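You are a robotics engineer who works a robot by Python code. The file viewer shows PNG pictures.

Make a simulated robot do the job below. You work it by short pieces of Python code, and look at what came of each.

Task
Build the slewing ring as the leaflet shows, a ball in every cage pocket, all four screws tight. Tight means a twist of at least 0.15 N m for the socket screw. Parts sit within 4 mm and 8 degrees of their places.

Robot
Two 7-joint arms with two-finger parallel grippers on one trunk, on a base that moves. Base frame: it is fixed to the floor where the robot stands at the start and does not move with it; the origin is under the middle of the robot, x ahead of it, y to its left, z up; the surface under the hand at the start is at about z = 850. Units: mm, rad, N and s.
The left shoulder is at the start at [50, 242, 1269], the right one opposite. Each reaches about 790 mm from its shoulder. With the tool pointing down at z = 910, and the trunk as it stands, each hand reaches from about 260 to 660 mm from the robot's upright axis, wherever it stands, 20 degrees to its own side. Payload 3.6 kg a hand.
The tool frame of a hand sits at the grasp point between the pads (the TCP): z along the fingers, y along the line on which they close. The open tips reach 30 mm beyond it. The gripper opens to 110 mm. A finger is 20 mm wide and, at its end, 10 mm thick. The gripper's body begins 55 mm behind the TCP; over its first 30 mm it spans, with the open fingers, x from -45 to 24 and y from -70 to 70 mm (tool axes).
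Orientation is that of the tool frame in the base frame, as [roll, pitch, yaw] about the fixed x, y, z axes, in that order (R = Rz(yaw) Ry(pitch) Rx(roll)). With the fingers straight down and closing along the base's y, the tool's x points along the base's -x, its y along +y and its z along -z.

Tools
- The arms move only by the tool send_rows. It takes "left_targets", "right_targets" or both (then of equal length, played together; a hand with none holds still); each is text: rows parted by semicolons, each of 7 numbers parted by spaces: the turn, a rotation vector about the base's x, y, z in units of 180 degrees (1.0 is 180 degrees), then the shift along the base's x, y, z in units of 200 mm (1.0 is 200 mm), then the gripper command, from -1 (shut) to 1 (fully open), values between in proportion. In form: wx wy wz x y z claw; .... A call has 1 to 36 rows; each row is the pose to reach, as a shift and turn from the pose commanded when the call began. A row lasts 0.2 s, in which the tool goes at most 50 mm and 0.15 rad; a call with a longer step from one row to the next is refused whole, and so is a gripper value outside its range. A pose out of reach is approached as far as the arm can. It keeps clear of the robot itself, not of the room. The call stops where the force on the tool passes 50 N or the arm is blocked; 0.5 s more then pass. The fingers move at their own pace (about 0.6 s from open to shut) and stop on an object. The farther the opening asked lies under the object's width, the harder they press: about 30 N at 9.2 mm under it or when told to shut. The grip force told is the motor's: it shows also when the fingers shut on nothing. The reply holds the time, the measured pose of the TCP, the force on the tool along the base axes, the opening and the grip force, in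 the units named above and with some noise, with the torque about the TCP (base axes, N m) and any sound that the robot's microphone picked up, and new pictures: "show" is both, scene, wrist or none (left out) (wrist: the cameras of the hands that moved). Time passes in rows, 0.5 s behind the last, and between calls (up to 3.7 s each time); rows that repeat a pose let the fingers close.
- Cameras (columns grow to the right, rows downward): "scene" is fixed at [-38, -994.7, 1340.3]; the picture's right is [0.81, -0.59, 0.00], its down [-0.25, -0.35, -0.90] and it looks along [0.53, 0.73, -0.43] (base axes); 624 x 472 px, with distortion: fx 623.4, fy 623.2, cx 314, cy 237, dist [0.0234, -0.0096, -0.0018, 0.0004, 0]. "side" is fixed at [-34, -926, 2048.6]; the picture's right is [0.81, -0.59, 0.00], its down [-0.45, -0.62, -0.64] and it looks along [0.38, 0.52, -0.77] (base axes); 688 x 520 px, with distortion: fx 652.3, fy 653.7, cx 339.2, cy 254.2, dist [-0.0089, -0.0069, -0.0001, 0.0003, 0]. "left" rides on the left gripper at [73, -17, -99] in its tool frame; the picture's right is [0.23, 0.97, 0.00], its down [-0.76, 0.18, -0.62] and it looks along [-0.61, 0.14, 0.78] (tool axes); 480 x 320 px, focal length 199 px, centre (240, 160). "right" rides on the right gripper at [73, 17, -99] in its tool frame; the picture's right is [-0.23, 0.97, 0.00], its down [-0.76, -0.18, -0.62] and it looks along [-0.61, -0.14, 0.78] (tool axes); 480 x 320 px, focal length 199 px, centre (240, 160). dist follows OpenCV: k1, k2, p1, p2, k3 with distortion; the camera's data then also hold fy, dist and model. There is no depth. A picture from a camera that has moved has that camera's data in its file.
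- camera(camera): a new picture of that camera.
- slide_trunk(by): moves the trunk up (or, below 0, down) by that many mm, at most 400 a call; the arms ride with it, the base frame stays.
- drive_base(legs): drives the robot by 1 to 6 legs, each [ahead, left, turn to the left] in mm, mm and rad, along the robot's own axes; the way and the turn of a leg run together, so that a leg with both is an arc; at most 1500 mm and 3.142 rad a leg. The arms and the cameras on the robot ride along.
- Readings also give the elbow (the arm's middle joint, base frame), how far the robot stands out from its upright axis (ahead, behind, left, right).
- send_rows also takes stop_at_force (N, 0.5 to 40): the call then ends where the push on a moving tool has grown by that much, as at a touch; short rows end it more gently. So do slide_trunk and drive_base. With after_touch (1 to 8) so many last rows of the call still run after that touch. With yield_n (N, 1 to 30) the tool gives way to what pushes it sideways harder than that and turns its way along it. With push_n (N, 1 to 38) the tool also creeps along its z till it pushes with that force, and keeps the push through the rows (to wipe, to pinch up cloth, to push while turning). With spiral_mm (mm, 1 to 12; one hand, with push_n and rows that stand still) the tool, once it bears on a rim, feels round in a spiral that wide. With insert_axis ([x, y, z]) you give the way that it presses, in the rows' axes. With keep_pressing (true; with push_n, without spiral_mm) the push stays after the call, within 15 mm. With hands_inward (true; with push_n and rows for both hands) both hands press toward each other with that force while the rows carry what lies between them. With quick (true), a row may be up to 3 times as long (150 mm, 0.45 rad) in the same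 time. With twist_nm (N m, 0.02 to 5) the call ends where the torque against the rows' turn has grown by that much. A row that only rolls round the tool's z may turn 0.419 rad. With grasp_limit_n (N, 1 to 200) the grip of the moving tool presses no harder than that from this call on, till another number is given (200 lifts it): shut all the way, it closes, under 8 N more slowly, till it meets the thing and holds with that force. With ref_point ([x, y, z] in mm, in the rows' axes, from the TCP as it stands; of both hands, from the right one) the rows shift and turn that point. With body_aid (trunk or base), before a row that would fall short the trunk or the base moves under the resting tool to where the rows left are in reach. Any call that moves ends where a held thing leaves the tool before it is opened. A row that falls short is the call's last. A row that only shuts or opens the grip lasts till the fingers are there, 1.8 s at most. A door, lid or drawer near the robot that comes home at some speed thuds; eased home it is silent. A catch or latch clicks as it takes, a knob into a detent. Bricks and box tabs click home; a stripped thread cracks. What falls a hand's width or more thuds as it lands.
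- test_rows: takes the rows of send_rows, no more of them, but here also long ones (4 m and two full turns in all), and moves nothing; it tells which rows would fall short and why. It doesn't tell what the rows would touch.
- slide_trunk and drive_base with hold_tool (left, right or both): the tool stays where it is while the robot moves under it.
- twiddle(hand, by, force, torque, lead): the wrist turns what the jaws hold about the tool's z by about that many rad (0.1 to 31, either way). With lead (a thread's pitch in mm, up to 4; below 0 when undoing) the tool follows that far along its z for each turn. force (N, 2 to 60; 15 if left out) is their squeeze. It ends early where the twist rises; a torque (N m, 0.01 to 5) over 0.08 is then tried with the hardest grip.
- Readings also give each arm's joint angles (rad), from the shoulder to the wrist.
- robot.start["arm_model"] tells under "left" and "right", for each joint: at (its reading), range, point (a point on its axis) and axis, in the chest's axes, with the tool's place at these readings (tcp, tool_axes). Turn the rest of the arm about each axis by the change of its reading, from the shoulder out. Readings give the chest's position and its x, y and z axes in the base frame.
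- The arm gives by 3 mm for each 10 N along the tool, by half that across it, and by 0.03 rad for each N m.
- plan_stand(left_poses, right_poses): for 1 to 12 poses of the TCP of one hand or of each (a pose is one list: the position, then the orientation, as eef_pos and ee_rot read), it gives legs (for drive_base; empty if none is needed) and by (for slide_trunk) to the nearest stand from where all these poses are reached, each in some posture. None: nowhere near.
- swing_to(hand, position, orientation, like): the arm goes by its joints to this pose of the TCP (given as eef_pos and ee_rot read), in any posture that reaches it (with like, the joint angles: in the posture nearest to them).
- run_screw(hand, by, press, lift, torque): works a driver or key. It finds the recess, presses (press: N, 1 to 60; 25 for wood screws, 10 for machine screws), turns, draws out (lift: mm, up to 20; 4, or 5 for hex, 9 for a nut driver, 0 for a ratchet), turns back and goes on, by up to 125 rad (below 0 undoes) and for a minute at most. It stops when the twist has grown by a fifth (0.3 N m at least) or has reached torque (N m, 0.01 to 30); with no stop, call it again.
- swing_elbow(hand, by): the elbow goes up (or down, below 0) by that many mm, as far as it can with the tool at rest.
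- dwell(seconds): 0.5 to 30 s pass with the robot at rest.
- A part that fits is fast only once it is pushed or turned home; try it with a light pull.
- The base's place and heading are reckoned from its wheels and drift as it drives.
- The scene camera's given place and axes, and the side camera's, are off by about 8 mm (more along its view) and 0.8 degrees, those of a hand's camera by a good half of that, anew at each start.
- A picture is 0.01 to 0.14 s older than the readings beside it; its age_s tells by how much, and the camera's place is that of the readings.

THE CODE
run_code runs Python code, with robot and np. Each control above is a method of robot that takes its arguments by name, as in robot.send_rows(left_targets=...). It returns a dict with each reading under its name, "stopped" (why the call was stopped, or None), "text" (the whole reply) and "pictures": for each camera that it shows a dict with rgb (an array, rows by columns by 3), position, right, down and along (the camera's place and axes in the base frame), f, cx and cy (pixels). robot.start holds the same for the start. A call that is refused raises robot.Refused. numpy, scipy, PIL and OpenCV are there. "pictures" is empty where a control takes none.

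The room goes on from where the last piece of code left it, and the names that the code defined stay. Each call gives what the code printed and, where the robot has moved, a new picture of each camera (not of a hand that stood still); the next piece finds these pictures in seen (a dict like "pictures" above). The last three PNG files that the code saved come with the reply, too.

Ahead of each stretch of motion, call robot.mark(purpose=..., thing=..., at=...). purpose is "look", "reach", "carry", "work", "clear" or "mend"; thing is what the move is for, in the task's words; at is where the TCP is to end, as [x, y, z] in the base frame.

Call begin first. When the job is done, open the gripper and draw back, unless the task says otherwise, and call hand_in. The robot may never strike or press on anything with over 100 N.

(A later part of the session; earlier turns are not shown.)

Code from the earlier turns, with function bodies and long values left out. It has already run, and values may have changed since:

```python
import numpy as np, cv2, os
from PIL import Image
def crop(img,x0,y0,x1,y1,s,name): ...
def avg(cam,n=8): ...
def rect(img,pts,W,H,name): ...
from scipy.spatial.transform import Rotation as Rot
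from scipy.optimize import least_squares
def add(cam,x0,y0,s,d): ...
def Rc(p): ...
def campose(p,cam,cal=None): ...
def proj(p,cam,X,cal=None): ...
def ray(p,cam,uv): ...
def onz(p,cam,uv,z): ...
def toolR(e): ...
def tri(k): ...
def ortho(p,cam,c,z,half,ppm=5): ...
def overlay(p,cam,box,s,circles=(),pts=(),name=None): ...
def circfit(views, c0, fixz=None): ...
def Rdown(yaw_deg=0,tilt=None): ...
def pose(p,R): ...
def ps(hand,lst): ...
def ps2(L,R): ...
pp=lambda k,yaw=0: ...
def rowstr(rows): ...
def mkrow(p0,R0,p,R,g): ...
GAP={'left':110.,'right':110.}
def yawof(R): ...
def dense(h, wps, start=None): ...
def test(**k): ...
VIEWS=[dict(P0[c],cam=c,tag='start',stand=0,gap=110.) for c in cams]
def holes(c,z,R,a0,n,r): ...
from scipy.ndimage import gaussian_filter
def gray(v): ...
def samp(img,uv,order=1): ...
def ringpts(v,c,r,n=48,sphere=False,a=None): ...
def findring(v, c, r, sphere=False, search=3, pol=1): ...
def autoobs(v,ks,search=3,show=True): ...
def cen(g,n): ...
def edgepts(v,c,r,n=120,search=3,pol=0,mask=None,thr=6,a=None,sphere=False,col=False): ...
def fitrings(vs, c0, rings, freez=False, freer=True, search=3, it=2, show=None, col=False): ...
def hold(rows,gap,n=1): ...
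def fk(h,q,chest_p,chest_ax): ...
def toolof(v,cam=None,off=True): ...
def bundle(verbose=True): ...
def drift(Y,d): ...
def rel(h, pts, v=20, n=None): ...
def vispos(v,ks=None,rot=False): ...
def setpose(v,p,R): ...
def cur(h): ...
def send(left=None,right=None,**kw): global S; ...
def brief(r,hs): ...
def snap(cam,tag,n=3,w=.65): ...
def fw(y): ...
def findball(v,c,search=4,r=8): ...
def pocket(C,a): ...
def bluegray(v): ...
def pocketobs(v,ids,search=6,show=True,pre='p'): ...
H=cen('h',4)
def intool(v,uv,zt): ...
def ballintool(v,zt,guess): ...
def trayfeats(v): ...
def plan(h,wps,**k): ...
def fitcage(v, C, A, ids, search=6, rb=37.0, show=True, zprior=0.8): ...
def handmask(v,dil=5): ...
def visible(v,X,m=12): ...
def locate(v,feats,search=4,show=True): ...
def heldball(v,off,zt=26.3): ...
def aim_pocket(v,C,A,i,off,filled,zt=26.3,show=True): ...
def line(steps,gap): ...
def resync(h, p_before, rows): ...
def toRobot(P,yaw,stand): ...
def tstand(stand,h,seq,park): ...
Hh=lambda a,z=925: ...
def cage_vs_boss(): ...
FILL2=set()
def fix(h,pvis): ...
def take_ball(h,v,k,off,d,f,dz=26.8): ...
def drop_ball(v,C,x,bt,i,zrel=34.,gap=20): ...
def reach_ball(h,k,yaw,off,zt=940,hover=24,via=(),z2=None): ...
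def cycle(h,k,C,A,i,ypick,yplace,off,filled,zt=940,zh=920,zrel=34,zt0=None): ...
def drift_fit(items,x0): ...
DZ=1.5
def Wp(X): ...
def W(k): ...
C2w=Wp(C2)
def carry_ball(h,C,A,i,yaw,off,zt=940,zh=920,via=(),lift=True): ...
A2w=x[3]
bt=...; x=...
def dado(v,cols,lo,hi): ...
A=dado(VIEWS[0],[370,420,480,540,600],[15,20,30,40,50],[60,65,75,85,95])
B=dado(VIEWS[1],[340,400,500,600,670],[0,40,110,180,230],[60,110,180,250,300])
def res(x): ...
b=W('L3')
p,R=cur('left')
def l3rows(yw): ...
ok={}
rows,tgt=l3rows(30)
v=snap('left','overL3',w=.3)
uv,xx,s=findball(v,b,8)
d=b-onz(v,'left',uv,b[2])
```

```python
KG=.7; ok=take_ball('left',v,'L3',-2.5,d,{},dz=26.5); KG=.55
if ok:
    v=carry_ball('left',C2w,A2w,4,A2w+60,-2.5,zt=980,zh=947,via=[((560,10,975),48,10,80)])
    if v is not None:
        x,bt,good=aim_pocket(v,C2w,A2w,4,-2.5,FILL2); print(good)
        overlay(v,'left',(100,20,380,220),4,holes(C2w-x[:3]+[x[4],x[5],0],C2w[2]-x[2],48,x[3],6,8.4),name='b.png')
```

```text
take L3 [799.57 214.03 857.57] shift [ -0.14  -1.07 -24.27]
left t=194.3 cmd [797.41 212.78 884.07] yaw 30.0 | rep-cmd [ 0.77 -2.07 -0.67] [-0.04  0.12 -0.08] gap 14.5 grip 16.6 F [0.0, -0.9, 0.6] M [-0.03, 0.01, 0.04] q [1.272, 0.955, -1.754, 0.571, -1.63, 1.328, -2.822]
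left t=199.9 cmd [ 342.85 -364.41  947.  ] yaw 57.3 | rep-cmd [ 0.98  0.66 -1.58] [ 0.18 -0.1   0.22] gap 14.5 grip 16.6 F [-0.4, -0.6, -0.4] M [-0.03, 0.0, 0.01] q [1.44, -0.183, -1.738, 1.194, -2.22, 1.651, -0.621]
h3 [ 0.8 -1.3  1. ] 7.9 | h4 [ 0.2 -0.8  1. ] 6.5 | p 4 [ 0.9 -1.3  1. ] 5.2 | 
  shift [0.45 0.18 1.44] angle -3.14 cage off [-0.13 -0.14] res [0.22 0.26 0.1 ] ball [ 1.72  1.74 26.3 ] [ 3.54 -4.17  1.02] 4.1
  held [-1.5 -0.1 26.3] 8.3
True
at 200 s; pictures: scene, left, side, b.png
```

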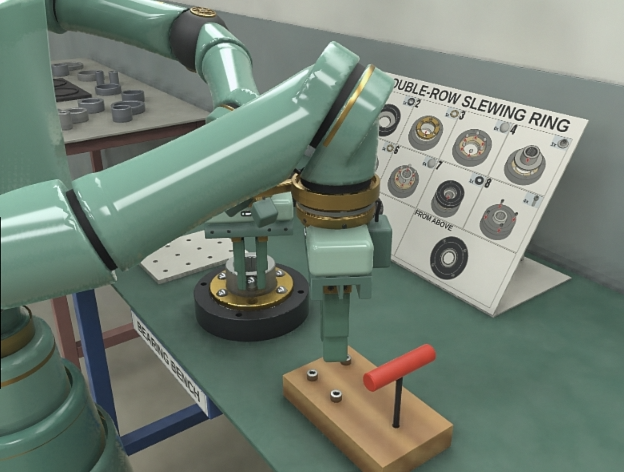

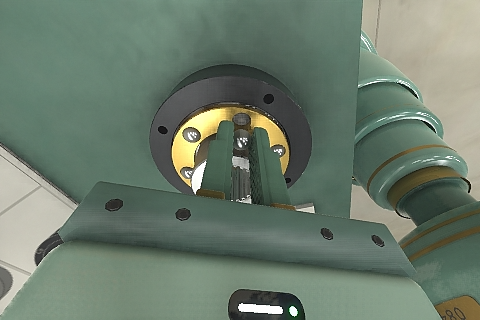

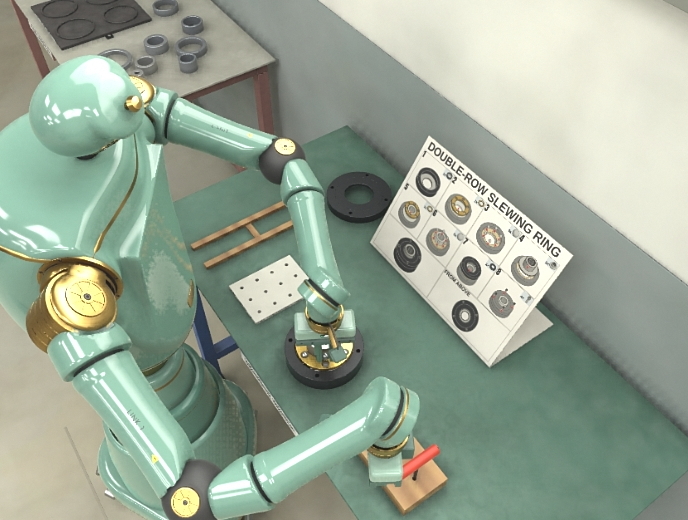

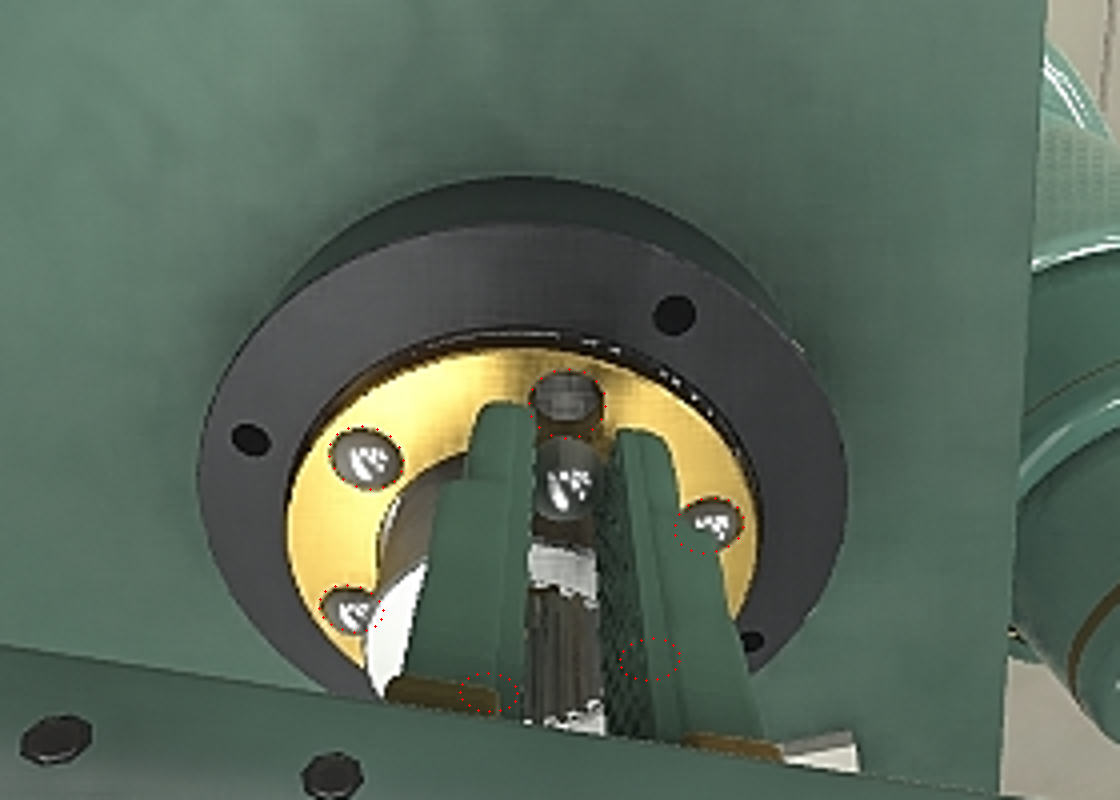

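```python
drop_ball(v,C2w,x,bt,4,34); FILL2.add(4)
CVw=Wp(cen('c',4)); print(CVw)
robot.mark(purpose="reach",thing="cover",at=[float(CVw[0]),float(CVw[1]),896.])
p,R=cur('left')
rows=plan('left',[((p[0],p[1],985),None,GAP['left'],25),((385,-300,1010),45,36)],v=40); print(test(left=rows)); send(left=rows)
v=snap('left','row2',w=.3); crop(v['rgb'],120,0,380,190,5,'a.png')
d,f=locate(v,[(k,W(k),4.35,'hole') for k in ('h1','h2','h3','h4') if visible(v,W(k))]+trayfeats(v))
VROW=v
```

```text
lower by [ -0.49   0.53 -21.73]
left t=201.2 cmd [ 342.98 -363.52  925.46] yaw 57.3 | rep-cmd [ 0.3  -0.24  0.86] [0.22 0.04 0.22] gap 20.5 grip 0.1 F [-0.5, -0.5, 0.0] M [-0.02, -0.01, -0.02] q [1.375, -0.195, -1.735, 1.147, -2.267, 1.635, -0.641]
[710.89  -1.61 871.95]
every row is in reach
left t=202.8 cmd [ 385. -300. 1010.] yaw 45.0 | rep-cmd [ 0.43 -1.16  0.36] [-0.03 -0.06  0.16] gap 35.7 grip 0.2 F [0.1, 0.2, -0.1] M [-0.01, 0.02, -0.01] q [1.585, 0.091, -1.707, 1.569, -2.168, 1.717, -0.785]
h1 [-0.5 -0.3  1. ] 6.6 | h2 [-0.3 -0.5  1. ] 7.8 | h3 [-0.2 -0.4  1. ] 8.0 | th1 [-0.5 -0.4  1. ] 11.4 | th4 [-0.4 -0.5  1. ] 10.9 | eTa [-0.4 -0.3  1. ] 11.4 | eTb [-0.5 -0.2  1. ] 11.8 | eTd [-0.4 -0.4  1. ] 11.5 | eTg [-0.5 -0.5  0.9] 11.3 | 
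  shift [-0.3   0.4   0.81] res [0.14 0.11 0.1  0.12 0.14 0.07 0.26 0.06 0.12]
at 203 s; pictures: scene, left, side, a.png
```

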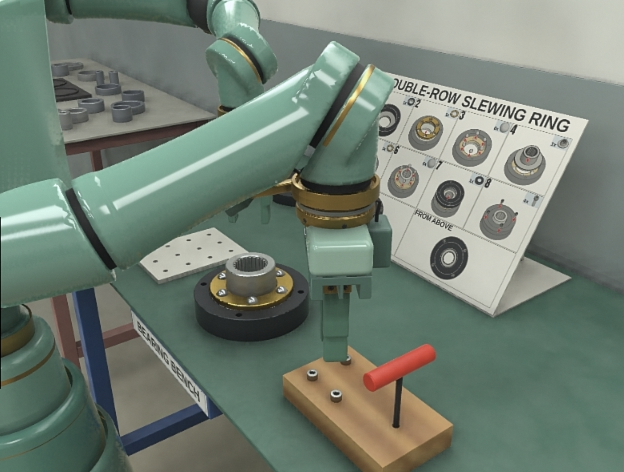

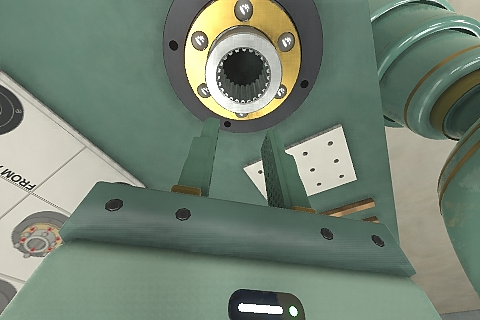

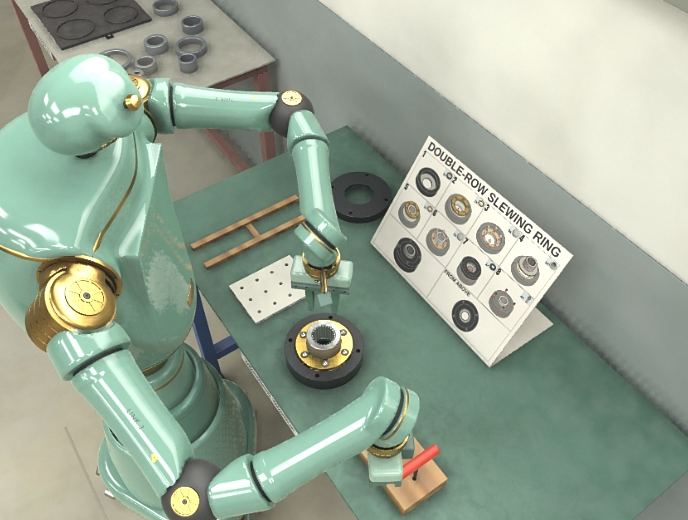

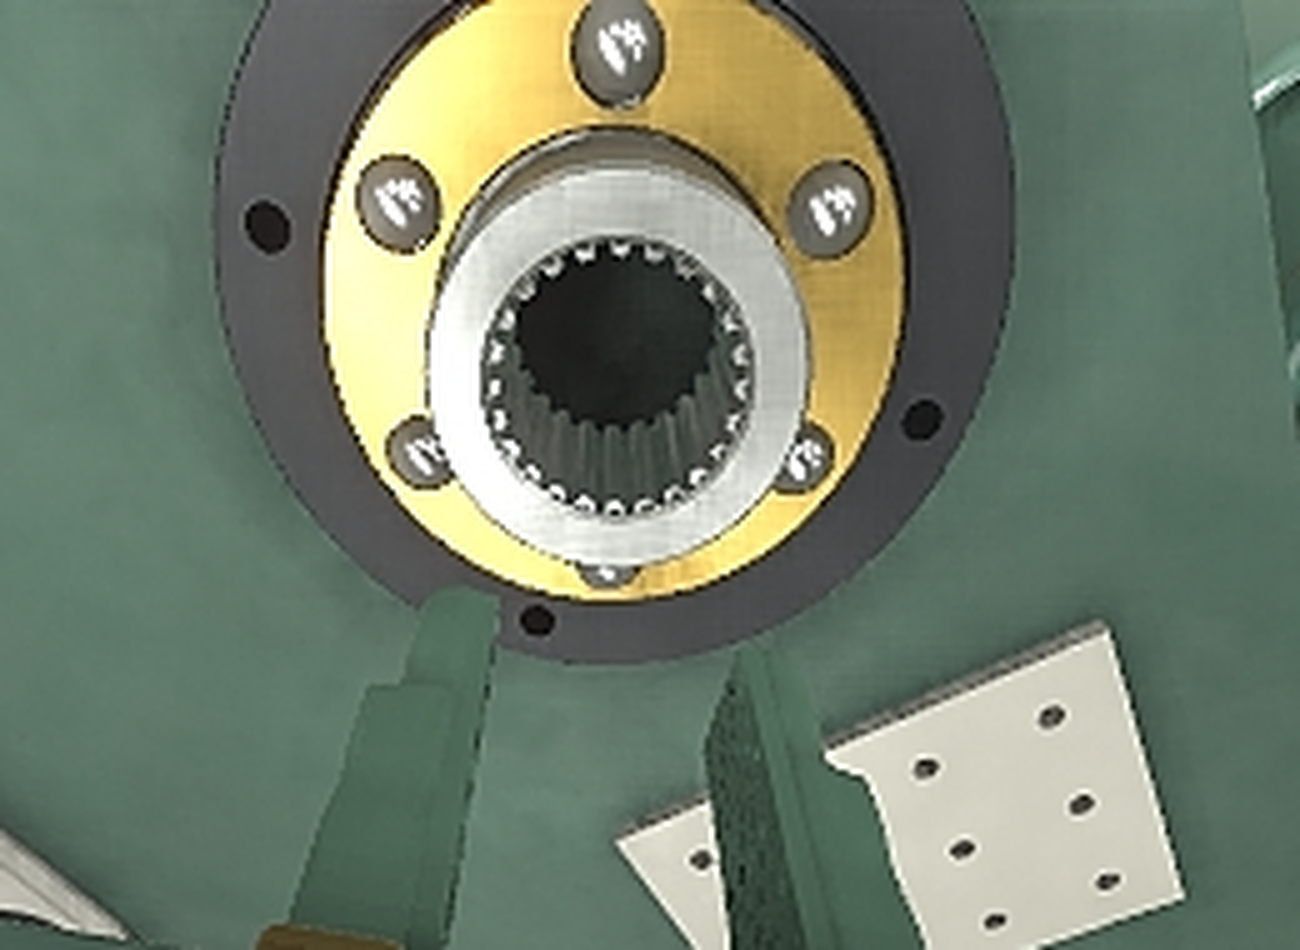

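```python
Hw=Wp(H); v=VROW; dROW=d
xb=fitrings([v],np.r_[Hw[:2],923.5]-d,[(0,25.1,1)],freez=False,freer=True); xb2=fitrings([v],np.r_[Hw[:2],923.5]-d,[(0,35.5,0)],freez=False,freer=True,col=True)
xc=fitrings([v],np.r_[Hw[:2],891.5]-d,[(0,59.7,-1)],freez=False,freer=True); xo=fitrings([v],Hw-d,[(0,82.7,1)],freez=False,freer=True)
print('boss',xb[:2]+d[:2]-Hw[:2],xb2[:2]+d[:2]-Hw[:2],'cage',xc[:2]+d[:2]-Hw[:2],'housing',xo[:2]+d[:2]-Hw[:2])
fix('left',v['tool'][0]+d)
rows=plan('left',[((560,-30,985),33,36,80),((CVw[0],CVw[1],955),25,36,25),((CVw[0],CVw[1],921),25,36)],v=42); print(test(left=rows)); send(left=rows)
v=snap('left','overCV',w=.3)
overlay(v,'left',(100,0,400,220),4.5,[(CVw[0],CVw[1],CVw[2],82.5),(CVw[0],CVw[1],CVw[2],37),(CVw[0],CVw[1],CVw[2]-8,37)]+[tuple(W('c%d'%i))+(4.4,) for i in range(1,5)],name='a.png')
```

```text
fit [ 369.87 -321.46  922.69   25.07] n 118 med|r| 0.15
fit [ 369.71 -321.55  922.69   34.38] n 111 med|r| 0.18
fit [ 369.95 -322.19  890.69   59.23] n 104 med|r| 0.14
fit [ 369.45 -322.92  884.16   82.71] n 79 med|r| 0.12
boss [0.3  1.28] [0.14 1.19] cage [0.38 0.54] housing [-0.12 -0.18]
every row is in reach
left t=206.7 cmd [710.89  -1.61 921.  ] yaw 25.0 | rep-cmd [ 0.27 -0.17 -1.42] [0.22 0.06 0.4 ] gap 35.7 grip 0.1 F [-0.8, 0.0, -0.3] M [0.0, 0.0, 0.0] q [1.506, 0.901, -1.868, 1.306, -1.941, 1.36, -2.061]
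at 207 s; pictures: scene, left, side, a.png
```

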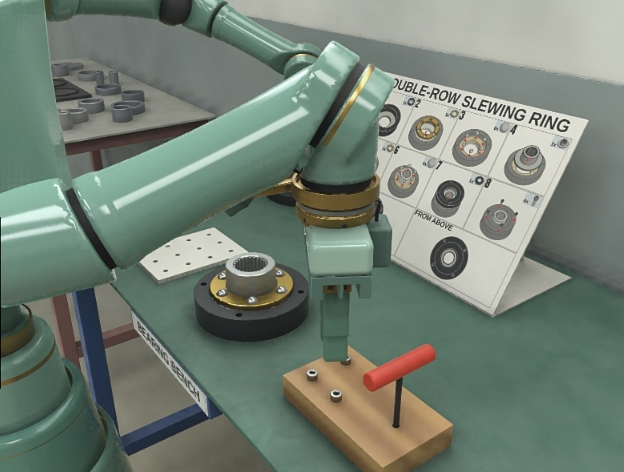

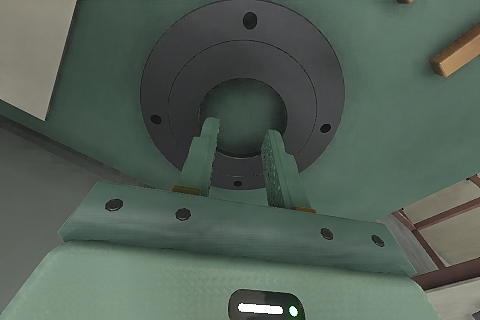

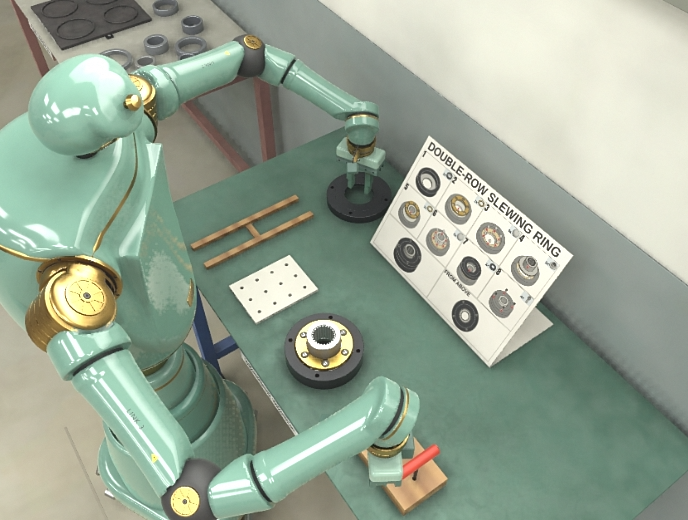

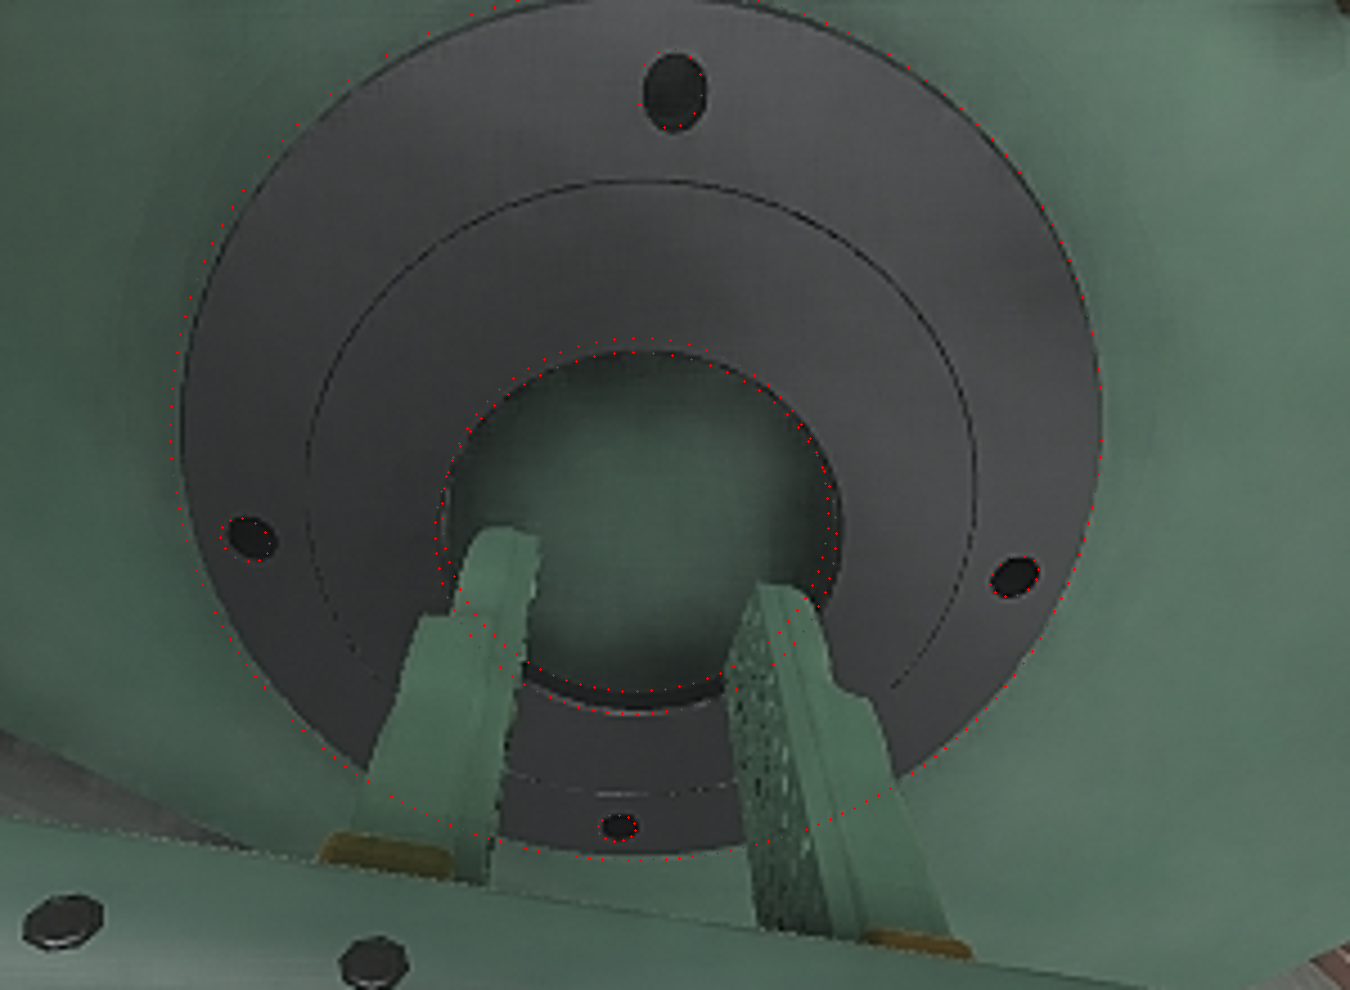

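```python
def fitcover(v,C,A,search=4,ids=range(4),freetilt=False,show=True,zs=3.):
    U=[];I=[]
    for i in ids:
        X=C+72*fw(A+90*i)
        if not visible(v,X,8): continue
        uv,xx,s=findring(v,X,4.4,False,search,pol=1)
        if show: print(i,np.round(xx,2),round(s,1),end=' | ')
        if s>3.5 and abs(xx[2]-1)<.2: U.append(uv);I.append(i)
    def P(x):
        Rt=Rot.from_rotvec([x[4],x[5],0]).as_matrix(); return np.array([x[:3]+Rt@(72*fw(x[3]+90*i)) for i in I])
    s=least_squares(lambda x:np.r_[((proj(v,v['cam'],P(x))-np.array(U))/.15).ravel(),(x[:2]-C[:2])/5,(x[2]-C[2])/zs,x[4:]/(.05 if freetilt else 1e-4)],np.r_[C,A,0,0])
    if show: print('\n  cover',s.x[:3],'angle %.2f'%s.x[3],'tilt',np.degrees(s.x[4:]),'res',np.round(s.fun[:-5]*.15,2))
    return s.x
xc=fitcover(v,CVw,35.6-.66); fitcover(v,CVw,35.6-.66,freetilt=True)
xb=fitrings([v],xc[:3],[(0,37.3,0)],freez=False,freer=True)
p,R=cur('left'); pv=v['tool'][0]
sh=xc[:3]-(.7*pv+.3*p)+[0,0,25.6]; print(sh)
r=send(left=hold(plan('left',[(p+sh,None,44)],v=12),70))
if 51<r['left_finger_gap']<58:
    v=snap('left','gripCV',w=0); p,R=v['tool']; x1=fitcover(v,xc[:3],xc[3]); print('in tool',R.T@(x1[:3]-p),x1[3]-yawof(R))
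    robot.mark(purpose="carry",thing="cover",at=[369.,-323.,957.])
    p,R=cur('left'); r=send(left=plan('left',[(p+[0,0,22],None,70)],v=9))
    v=snap('left','heldCV',w=0); p,R=v['tool']; x2=fitcover(v,p-[0,0,25.6],xc[3],freetilt=True); print('in tool',R.T@(x2[:3]-p),x2[3]-yawof(R))
```

```text
0 [ 0.75 -0.62  1.  ] 5.6 | 1 [-0.11  0.19  1.01] 7.3 | 2 [1.67 1.6  1.01] 6.9 | 3 [ 1.96 -0.16  1.01] 5.0 | 
  cover [711.07  -0.34 870.21] angle 34.77 tilt [-0. -0.] res [-0.1   0.05  0.09 -0.04 -0.04  0.04  0.04 -0.05]
0 [ 0.75 -0.62  1.  ] 5.6 | 1 [-0.11  0.19  1.01] 7.3 | 2 [1.67 1.6  1.01] 6.9 | 3 [ 1.96 -0.16  1.01] 5.0 | 
  cover [711.06  -0.34 870.24] angle 34.76 tilt [-0.09  0.03] res [-0.1   0.01  0.08 -0.06 -0.    0.04  0.01 -0.  ]
fit [710.24  -0.45 870.21  37.24] n 87 med|r| 0.16
[  0.05   1.35 -24.5 ]
left t=212.8 cmd [710.93  -0.26 896.5 ] yaw 25.0 | rep-cmd [ 0.61 -1.34 -1.2 ] [ 0.29  0.09 -0.12] gap 52.3 grip 0.0 F [-0.7, 1.7, 2.2] M [0.0, 0.02, -0.07] q [1.45, 0.874, -1.862, 1.257, -1.929, 1.309, -2.07]
1 [-2.06 -0.72  1.02] 7.1 | 2 [-3.13  0.82  1.02] 7.1 | 3 [-0.77  0.6   1.02] 4.9 | 
  cover [712.16  -0.96 869.29] angle 35.15 tilt [-0. -0.] res [ 0.12  0.06 -0.09  0.06  0.01 -0.14]
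in tool [-0.82  0.25 26.01] 10.212497322702074
left t=216.2 cmd [710.93  -0.26 918.5 ] yaw 25.0 | rep-cmd [-0.09 -1.36 -8.04] [ 0.3   0.23 -0.06] gap 52.3 grip 0.1 F [0.6, 0.4, -20.9] M [0.01, 0.0, -0.01] q [1.487, 0.897, -1.866, 1.299, -1.939, 1.344, -2.065]
1 [-0.22  0.02  1.02] 7.0 | 2 [-0.72  1.75  1.02] 6.5 | 3 [0.9  1.38 1.03] 5.0 | 
  cover [711.52  -0.83 884.21] angle 35.14 tilt [ 0.34 -0.7 ] res [ 0.01 -0.01 -0.    0.01 -0.01 -0.01]
in tool [-0.85  0.28 26.05] 10.168499686023122
at 218 s; pictures: scene, left, side
```

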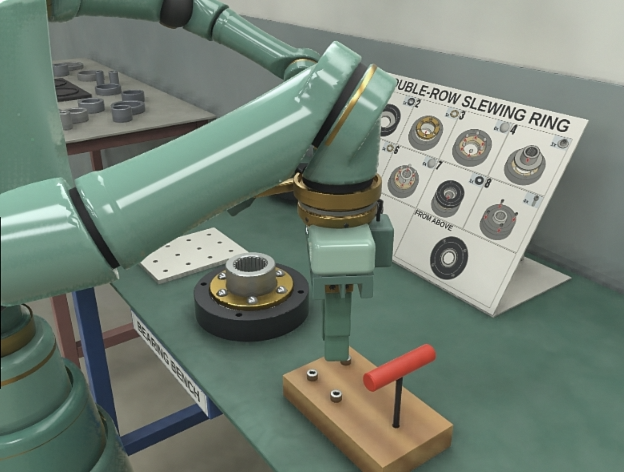

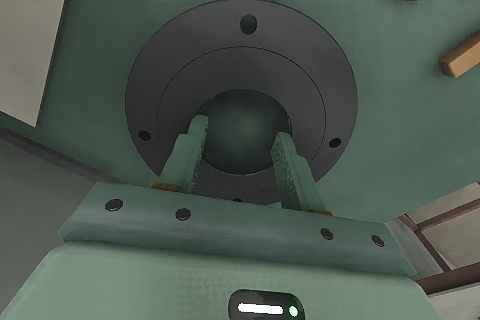

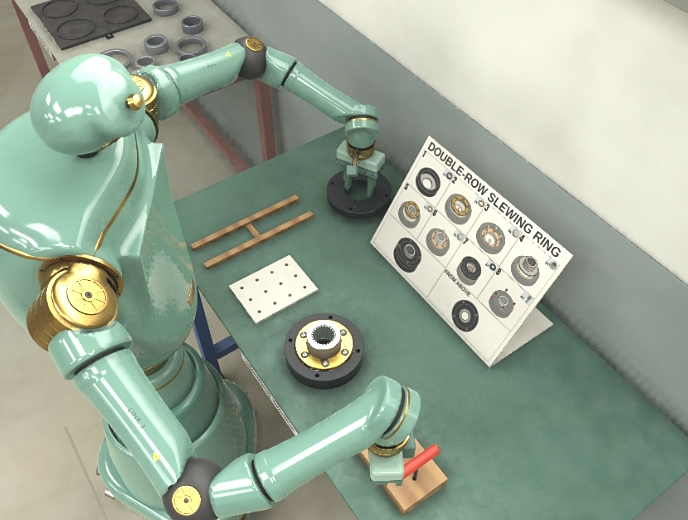

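```python
AH=np.mean([(np.degrees(np.arctan2(*(W('h%d'%i)-Hw)[1::-1])))%90 for i in range(1,5)]); print('housing angle',AH,Hw)
xh=fitcover(VROW,Hw-dROW,AH); print(xh[:3]+dROW)
yw=AH-10.2
p,R=cur('left')
rows=plan('left',[((p[0]-10,p[1],965),None,70,35),((545,-30,1000),28,70,70),((Hw[0],Hw[1]+.5,1000),yw,70,18),((Hw[0],Hw[1]+.5,972),yw,70)],v=30,ramp=3)
print(len(rows),test(left=rows)); r=send(left=rows)
v=snap('left','CVoverH',w=0); p,R=v['tool']; x2=fitcover(v,p-[0,0,26],AH,freetilt=True); print('in tool',R.T@(x2[:3]-p),x2[3]-yawof(R))
d,f=locate(v,trayfeats(v))
overlay(v,'left',(0,0,480,240),3,[tuple(np.r_[Hw[:2]+[.3,1.25],923.5]-d)+(25.1,)],[W(k)-d for k in ('k1','k2','s1','s2','tc1','tc3','tc4','th1','th4','lf2')],name='a.png')
```

```text
housing angle 42.83756664206194 [ 369.27 -322.34  884.97]
0 [ 0.1  -0.16  1.01] 7.8 | 1 [-0.    0.09  1.02] 6.6 | 3 [ 0.19 -0.06  1.02] 8.0 | 
  cover [ 369.5  -322.61  883.83] angle 42.77 tilt [-0.  0.] res [-0.05  0.07 -0.   -0.05  0.04 -0.01]
[ 369.2  -322.21  884.64]
22 every row is in reach
left t=225.2 cmd [ 369.27 -321.84  972.  ] yaw 32.6 | rep-cmd [ 0.09 -3.33 -7.56] [0.02 0.38 0.2 ] gap 52.7 grip 0.0 F [0.6, 1.3, -21.8] M [-0.04, 0.01, 0.03] q [1.503, -0.017, -1.756, 1.422, -2.182, 1.635, -0.988]
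1 [-0.24  0.61  1.02] 7.2 | 2 [0.17 1.9  1.03] 6.9 | 3 [0.68 1.16 1.02] 7.3 | 
  cover [ 369.93 -324.34  938.38] angle 42.90 tilt [ 0.25 -0.53] res [ 0.01 -0.01 -0.    0.01 -0.01 -0.01]
in tool [-0.89  0.37 26.19] 10.153861833485344
th1 [-1.6 -0.5  0.9] 10.7 | th4 [-1.6 -0.3  1. ] 10.5 | eTa [-1.5 -0.3  1. ] 10.3 | eTb [-1.5 -0.2  0.9] 11.4 | eTd [-1.1 -0.2  1. ] 10.9 | eTg [-1.5 -0.3  1. ] 10.1 | 
  shift [-1.32  1.5   0.48] res [0.27 0.01 0.02 0.15 0.3  0.03]
at 227 s; pictures: scene, left, side, a.png
```

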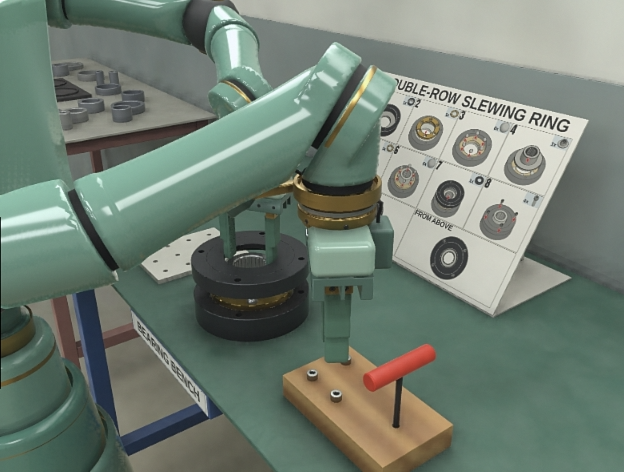

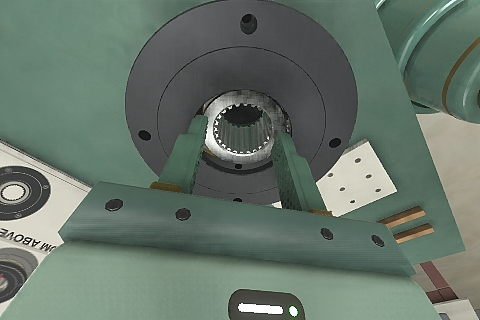

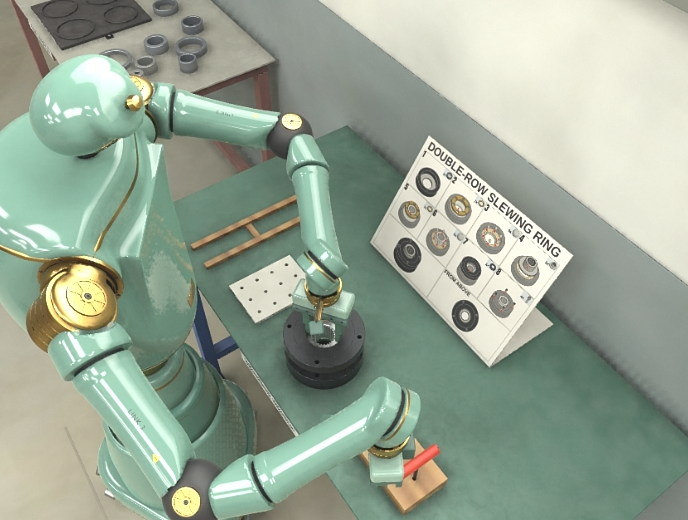

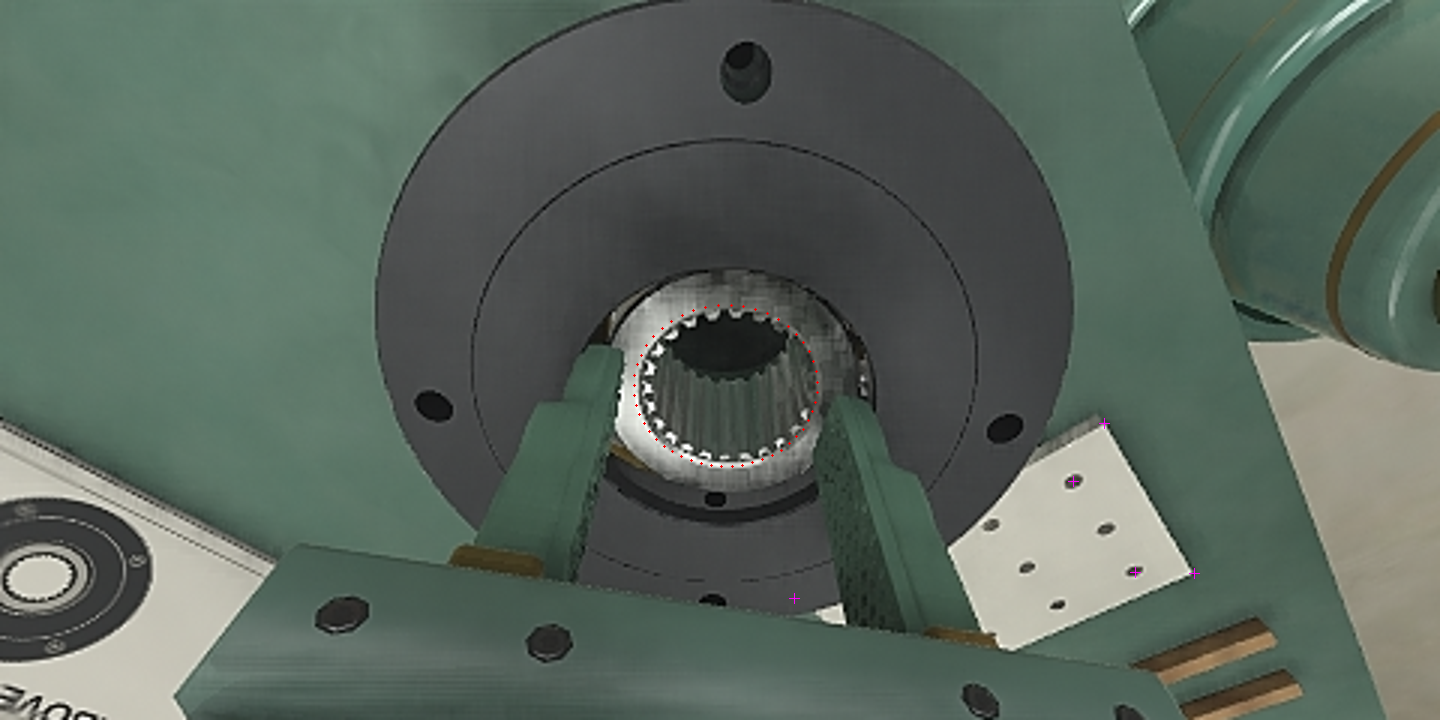

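```python
def enh(v,box,s,gain=3.5):
    x0,y0,x1,y1=box; im=cv2.resize(np.clip(v['f32'][y0:y1,x0:x1]*gain,0,255).astype(np.uint8),None,fx=s,fy=s,interpolation=cv2.INTER_CUBIC); return im
def drawring(im,v,c,r,box,s,col=(255,0,0),n=28):
    for u,w in ringpts(v,c,r,n)[0]: cv2.circle(im,(int((u-box[0])*s),int((w-box[1])*s)),1,col,-1)
def cover_vs_housing(save=True):
    v=snap('left','CVoverH',w=0,n=6); p,R=v['tool']
    xc=fitcover(v,p-[0,0,26],AH,freetilt=False,show=False,ids=[1,2,3])
    d,f=locate(v,trayfeats(v),show=False)
    xb=fitrings([v],np.r_[Hw[:2]+[.3,1.25],923.5]-d,[(0,25.1,1)],freez=False,freer=False)
    uv2,x2_,s2=findring(v,W('h2')-d,4.35,False,3,pol=1); h2=onz(v,'left',uv2,Hw[2]-d[2])
    # near hole through the cover's hole
    c=W('h4')-d; uvr,nr=ringpts(v,c,4.35,48); g=gray(v); cu=xc[:3]+72*fw(xc[3]+180)-[0,0,22]
    best=[]
    for a in np.arange(-4,4.01,.1):
        for b in np.arange(-4,4.01,.1):
            q=uvr+[a,b]; dd=samp(g,q+.6*nr)-samp(g,q-.6*nr); best.append((np.mean(np.clip(dd,-8,8)),a,b))
    s4,a,b=max(best); h4=onz(v,'left',proj(v,'left',c)+[a,b],c[2])
    hc=(h2+h4)/2; ha=np.degrees(np.arctan2(*(h2-h4)[1::-1]))
    print('tool',p,'d',d,'\n cover',xc[:3],'%.2f'%xc[3],'\n boss',xb[:2],'housing(tray)',Hw[:2]-d[:2],'housing(holes)',hc[:2],'%.2f'%ha,'dist %.1f'%np.linalg.norm(h2-h4),round(s2,1),round(s4,1))
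    print(' cover-boss',xc[:2]-xb[:2],'cover-housing',xc[:2]-hc[:2],'angle %.2f'%(xc[3]-ha),'in tool',R.T@(xc[:3]-p))
    if save:
        box=(225,0,275,45); im=enh(v,box,14); drawring(im,v,h4,4.35,box,14); drawring(im,v,cu,4.4,box,14,(0,255,255))
        box=(213,140,263,185); im2=enh(v,box,14,2.5); drawring(im2,v,h2,4.35,box,14); drawring(im2,v,xb[:3],25.1,box,14,n=90)
        Image.fromarray(np.hstack([im,im2])).save('a.png')
    return v,xc,xb,hc,ha
v,xc,xb,hc,ha=cover_vs_housing()
```

```text
fit [ 371.06 -321.43  923.03   25.1 ] n 92 med|r| 0.47
tool [ 369.46 -325.14  964.57] d [-1.34  1.52  0.47] 
 cover [ 369.93 -324.4   938.39] 42.94 
 boss [ 371.06 -321.43] housing(tray) [ 370.61 -323.86] housing(holes) [ 370.8  -322.79] 43.17 dist 142.3 7.5 4.7
 cover-boss [-1.13 -2.97] cover-housing [-0.87 -1.61] angle -0.23 in tool [-0.86  0.32 26.17]
at 231 s; pictures: a.png
```

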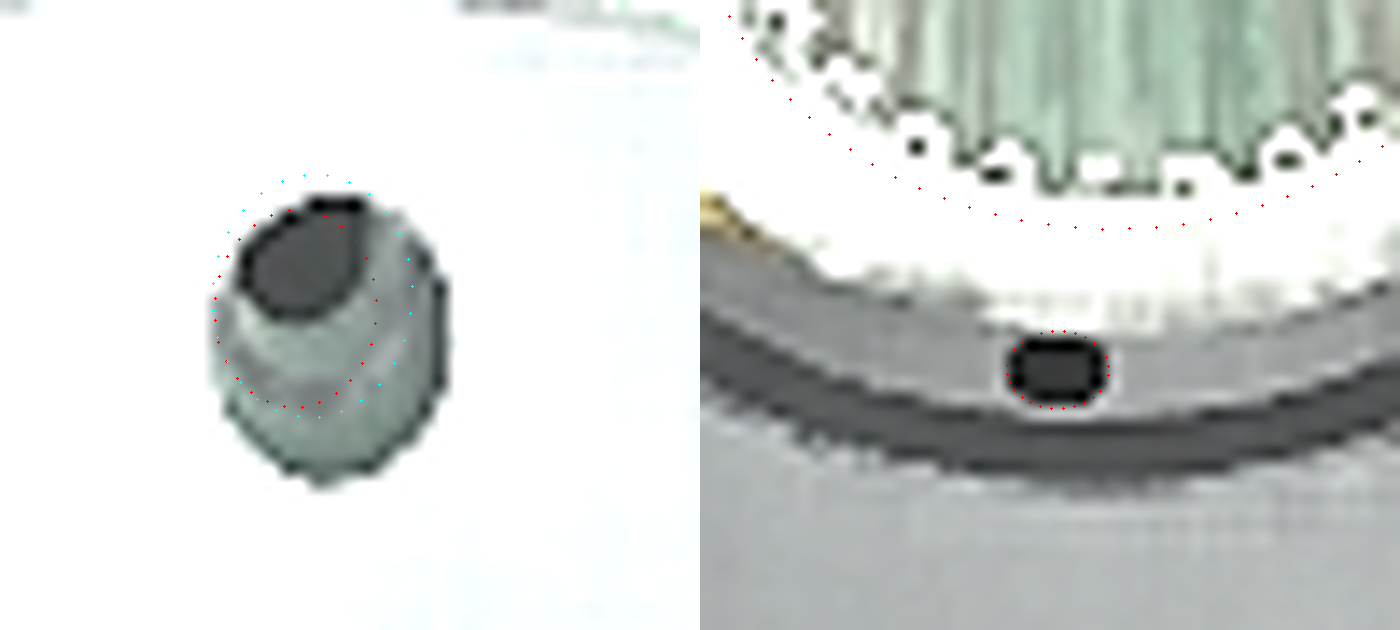

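```python
def cover_vs_housing(v=None):
    if v is None: v=snap('left','CVoverH',w=0,n=6)
    p,R=v['tool']
    xc=fitcover(v,p-[0,0,26],AH,freetilt=False,show=False,ids=[1,2,3])
    d,f=locate(v,trayfeats(v),show=False)
    uv2,x2_,s2=findring(v,W('h2')-d,4.35,False,3,pol=1); h2=onz(v,'left',uv2,Hw[2]-d[2])
    c=W('h4')-d; uvr,nr=ringpts(v,c,4.35,72); g=gray(v); cu=xc[:3]+72*fw(xc[3]+180)
    P1=np.float32(ringpts(v,cu-[0,0,22],3.9,40)[0]);P2=np.float32(ringpts(v,cu,3.9,40)[0]); best=[]
    for a in np.arange(-5,5.01,.1):
        for b in np.arange(-6,6.01,.1):
            q=uvr+[a,b]; dd=samp(g,q+.6*nr)-samp(g,q-.6*nr); best.append((np.sum(np.clip(dd,-20,20)*(nr[:,1]>-.1)*(samp(g,q-1.5*nr)<30)),a,b))
    s4,a,b=max(best); h4=onz(v,'left',proj(v,'left',c)+[a,b],c[2])
    hc=(h2+h4)/2; ha=np.degrees(np.arctan2(*(h2-h4)[1::-1]))
    c0=np.r_[hc[:2]+[.3,1.25],923.5-d[2]]; y=yawof(R)
    xb=fitrings([v],c0,[(0,35.3,-1,np.radians(np.r_[y-45:y+60:2,y+125:y+235:3]))],freez=False,freer=False,search=2.5)
    xi=fitrings([v],c0,[(0,25.1,1)],freez=False,freer=True,search=2.5)
    print('tool',p,'d',d,'\n cover',xc[:3],'%.2f'%xc[3],'\n boss',xb[:2],xi[:2],'housing(tray)',Hw[:2]-d[:2],'housing(holes)',hc[:2],'%.2f'%ha,'dist %.1f'%np.linalg.norm(h2-h4),round(s2,1),round(s4,1))
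    print(' cover-boss',xc[:2]-xb[:2],'cover-housing',xc[:2]-hc[:2],'angle %.2f'%(xc[3]-ha),'in tool',R.T@(xc[:3]-p))
    box=(225,0,275,45); im=enh(v,box,14); drawring(im,v,h4,4.35,box,14); drawring(im,v,cu-[0,0,22],4.4,box,14,(0,255,255))
    box=(190,80,300,185); im2=enh(v,box,6,1.3); drawring(im2,v,h2,4.35,box,6); drawring(im2,v,xi[:3],xi[3],box,6,n=90); drawring(im2,v,xb[:3],35.3,box,6,n=90); drawring(im2,v,xc[:3],37.2,box,6,(0,255,255),n=90)
    Image.fromarray(np.hstack([im,im2])).save('a.png')
    return v,xc,xb,hc,ha
v,xc,xb,hc,ha=cover_vs_housing(v)
```

```text
fit [ 369.69 -322.27  923.03   35.3 ] n 48 med|r| 0.22
fit [ 370.54 -322.31  923.03   24.3 ] n 111 med|r| 0.28
tool [ 369.46 -325.14  964.57] d [-1.34  1.52  0.47] 
 cover [ 369.93 -324.4   938.39] 42.94 
 boss [ 369.69 -322.27] [ 370.54 -322.31] housing(tray) [ 370.61 -323.86] housing(holes) [ 369.53 -324.1 ] 43.23 dist 146.0 7.5 593.7
 cover-boss [ 0.24 -2.13] cover-housing [ 0.4 -0.3] angle -0.29 in tool [-0.86  0.32 26.17]
at 231 s; pictures: a.png
```

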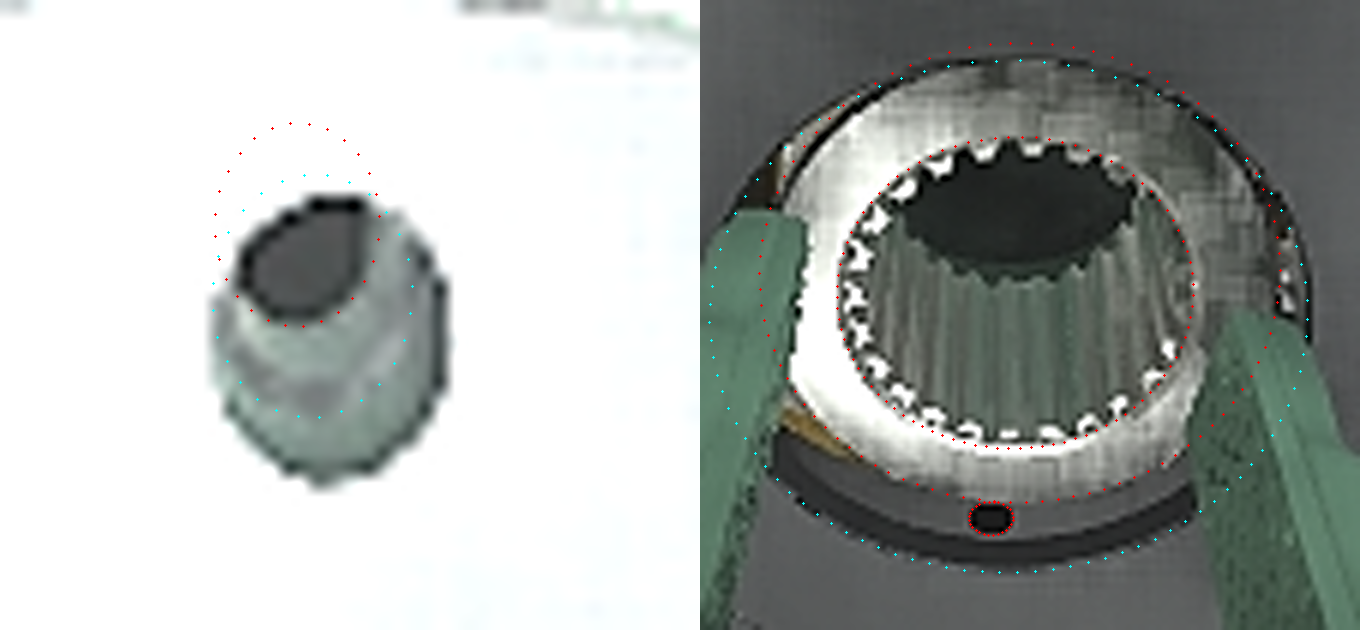

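```python
def linew(steps,gap): return [[0,0,w/180,a/200,b/200,c/200,gap/55-1] for a,b,c,w in steps]
r=send(left=linew([(.1,.7,-1.8,.08),(.25,1.4,-3.8,.15)],70))
v,xc,xb,hc,ha=cover_vs_housing()
def fixedcheck(zc,save=None,ids=None):
    vc=snap('scene','cv',n=10); vs=snap('side','cv',n=10); out=[]
    for w in (vc,vs):
        for i in range(4):
            X=np.r_[H[:2],zc]+72*fw(43.45+90*i); uv,xx,s=findring(w,X,4.4,False,2,pol=1)
            if s>3.8 and abs(xx[2]-1)<.2: out.append((w,i,uv))
            print(w['cam'],i,xx,round(s,1),end=' | ')
    s=least_squares(lambda x:np.r_[np.concatenate([(proj(w,w['cam'],np.r_[H[:2]+x[:2],x[2]]+72*fw(x[3]+90*i))-uv)/.12 for w,i,uv in out]),(x[2]-zc)/1.],[0,0,zc,43.45],loss='soft_l1')
    print('\n fixed cams: off',s.x[:2],'z %.2f angle %.2f'%(s.x[2],s.x[3]),'res',np.round(s.fun*.12,2)); return s.x,vc,vs
_=fixedcheck(xc[2]-DZ+.5)
```

```text
left t=233.8 cmd [ 369.52 -320.44  968.2 ] yaw 32.8 | rep-cmd [ 1.98 -1.95 -6.74] [0.08 0.31 0.04] gap 52.8 grip 0.0 F [0.4, -0.5, -21.3] M [-0.01, 0.0, -0.01] q [1.497, -0.01, -1.759, 1.426, -2.185, 1.63, -0.988]
fit [ 370.95 -320.85  922.98   35.3 ] n 52 med|r| 0.11
fit [ 371.7  -321.24  922.98   24.28] n 106 med|r| 0.29
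tool [ 371.58 -322.35  961.46] d [-2.17  0.24  0.52] 
 cover [ 372.06 -321.61  935.25] 43.03 
 boss [ 370.95 -320.85] [ 371.7  -321.24] housing(tray) [ 371.44 -322.57] housing(holes) [ 370.74 -322.98] 43.32 dist 145.4 6.7 522.6
 cover-boss [ 1.12 -0.76] cover-housing [1.33 1.37] angle -0.29 in tool [-0.86  0.31 26.2 ]
scene 0 [ 0.41 -0.08  0.94] 6.0 | scene 1 [ 0.83 -0.36  0.97] 5.7 | scene 2 [ 0.98 -0.73  0.97] 4.6 | scene 3 [ 0.38 -0.4   0.97] 6.0 | side 0 [1.56 0.92 0.72] 5.3 | side 1 [ 0.41 -0.2   0.88] 6.9 | side 2 [ 0.64 -0.41  0.96] 5.5 | side 3 [ 0.37 -0.45  0.93] 7.1 | 
 fixed cams: off [1.22 0.18] z 934.34 angle 43.66 res [ 0.03 -0.24 -0.19  0.1  -0.06  0.35  0.27 -0.04  0.01 -0.08 -0.05  0.02  0.08 -0.05  0.01]
at 246 s; pictures: scene, left, side, a.png
```

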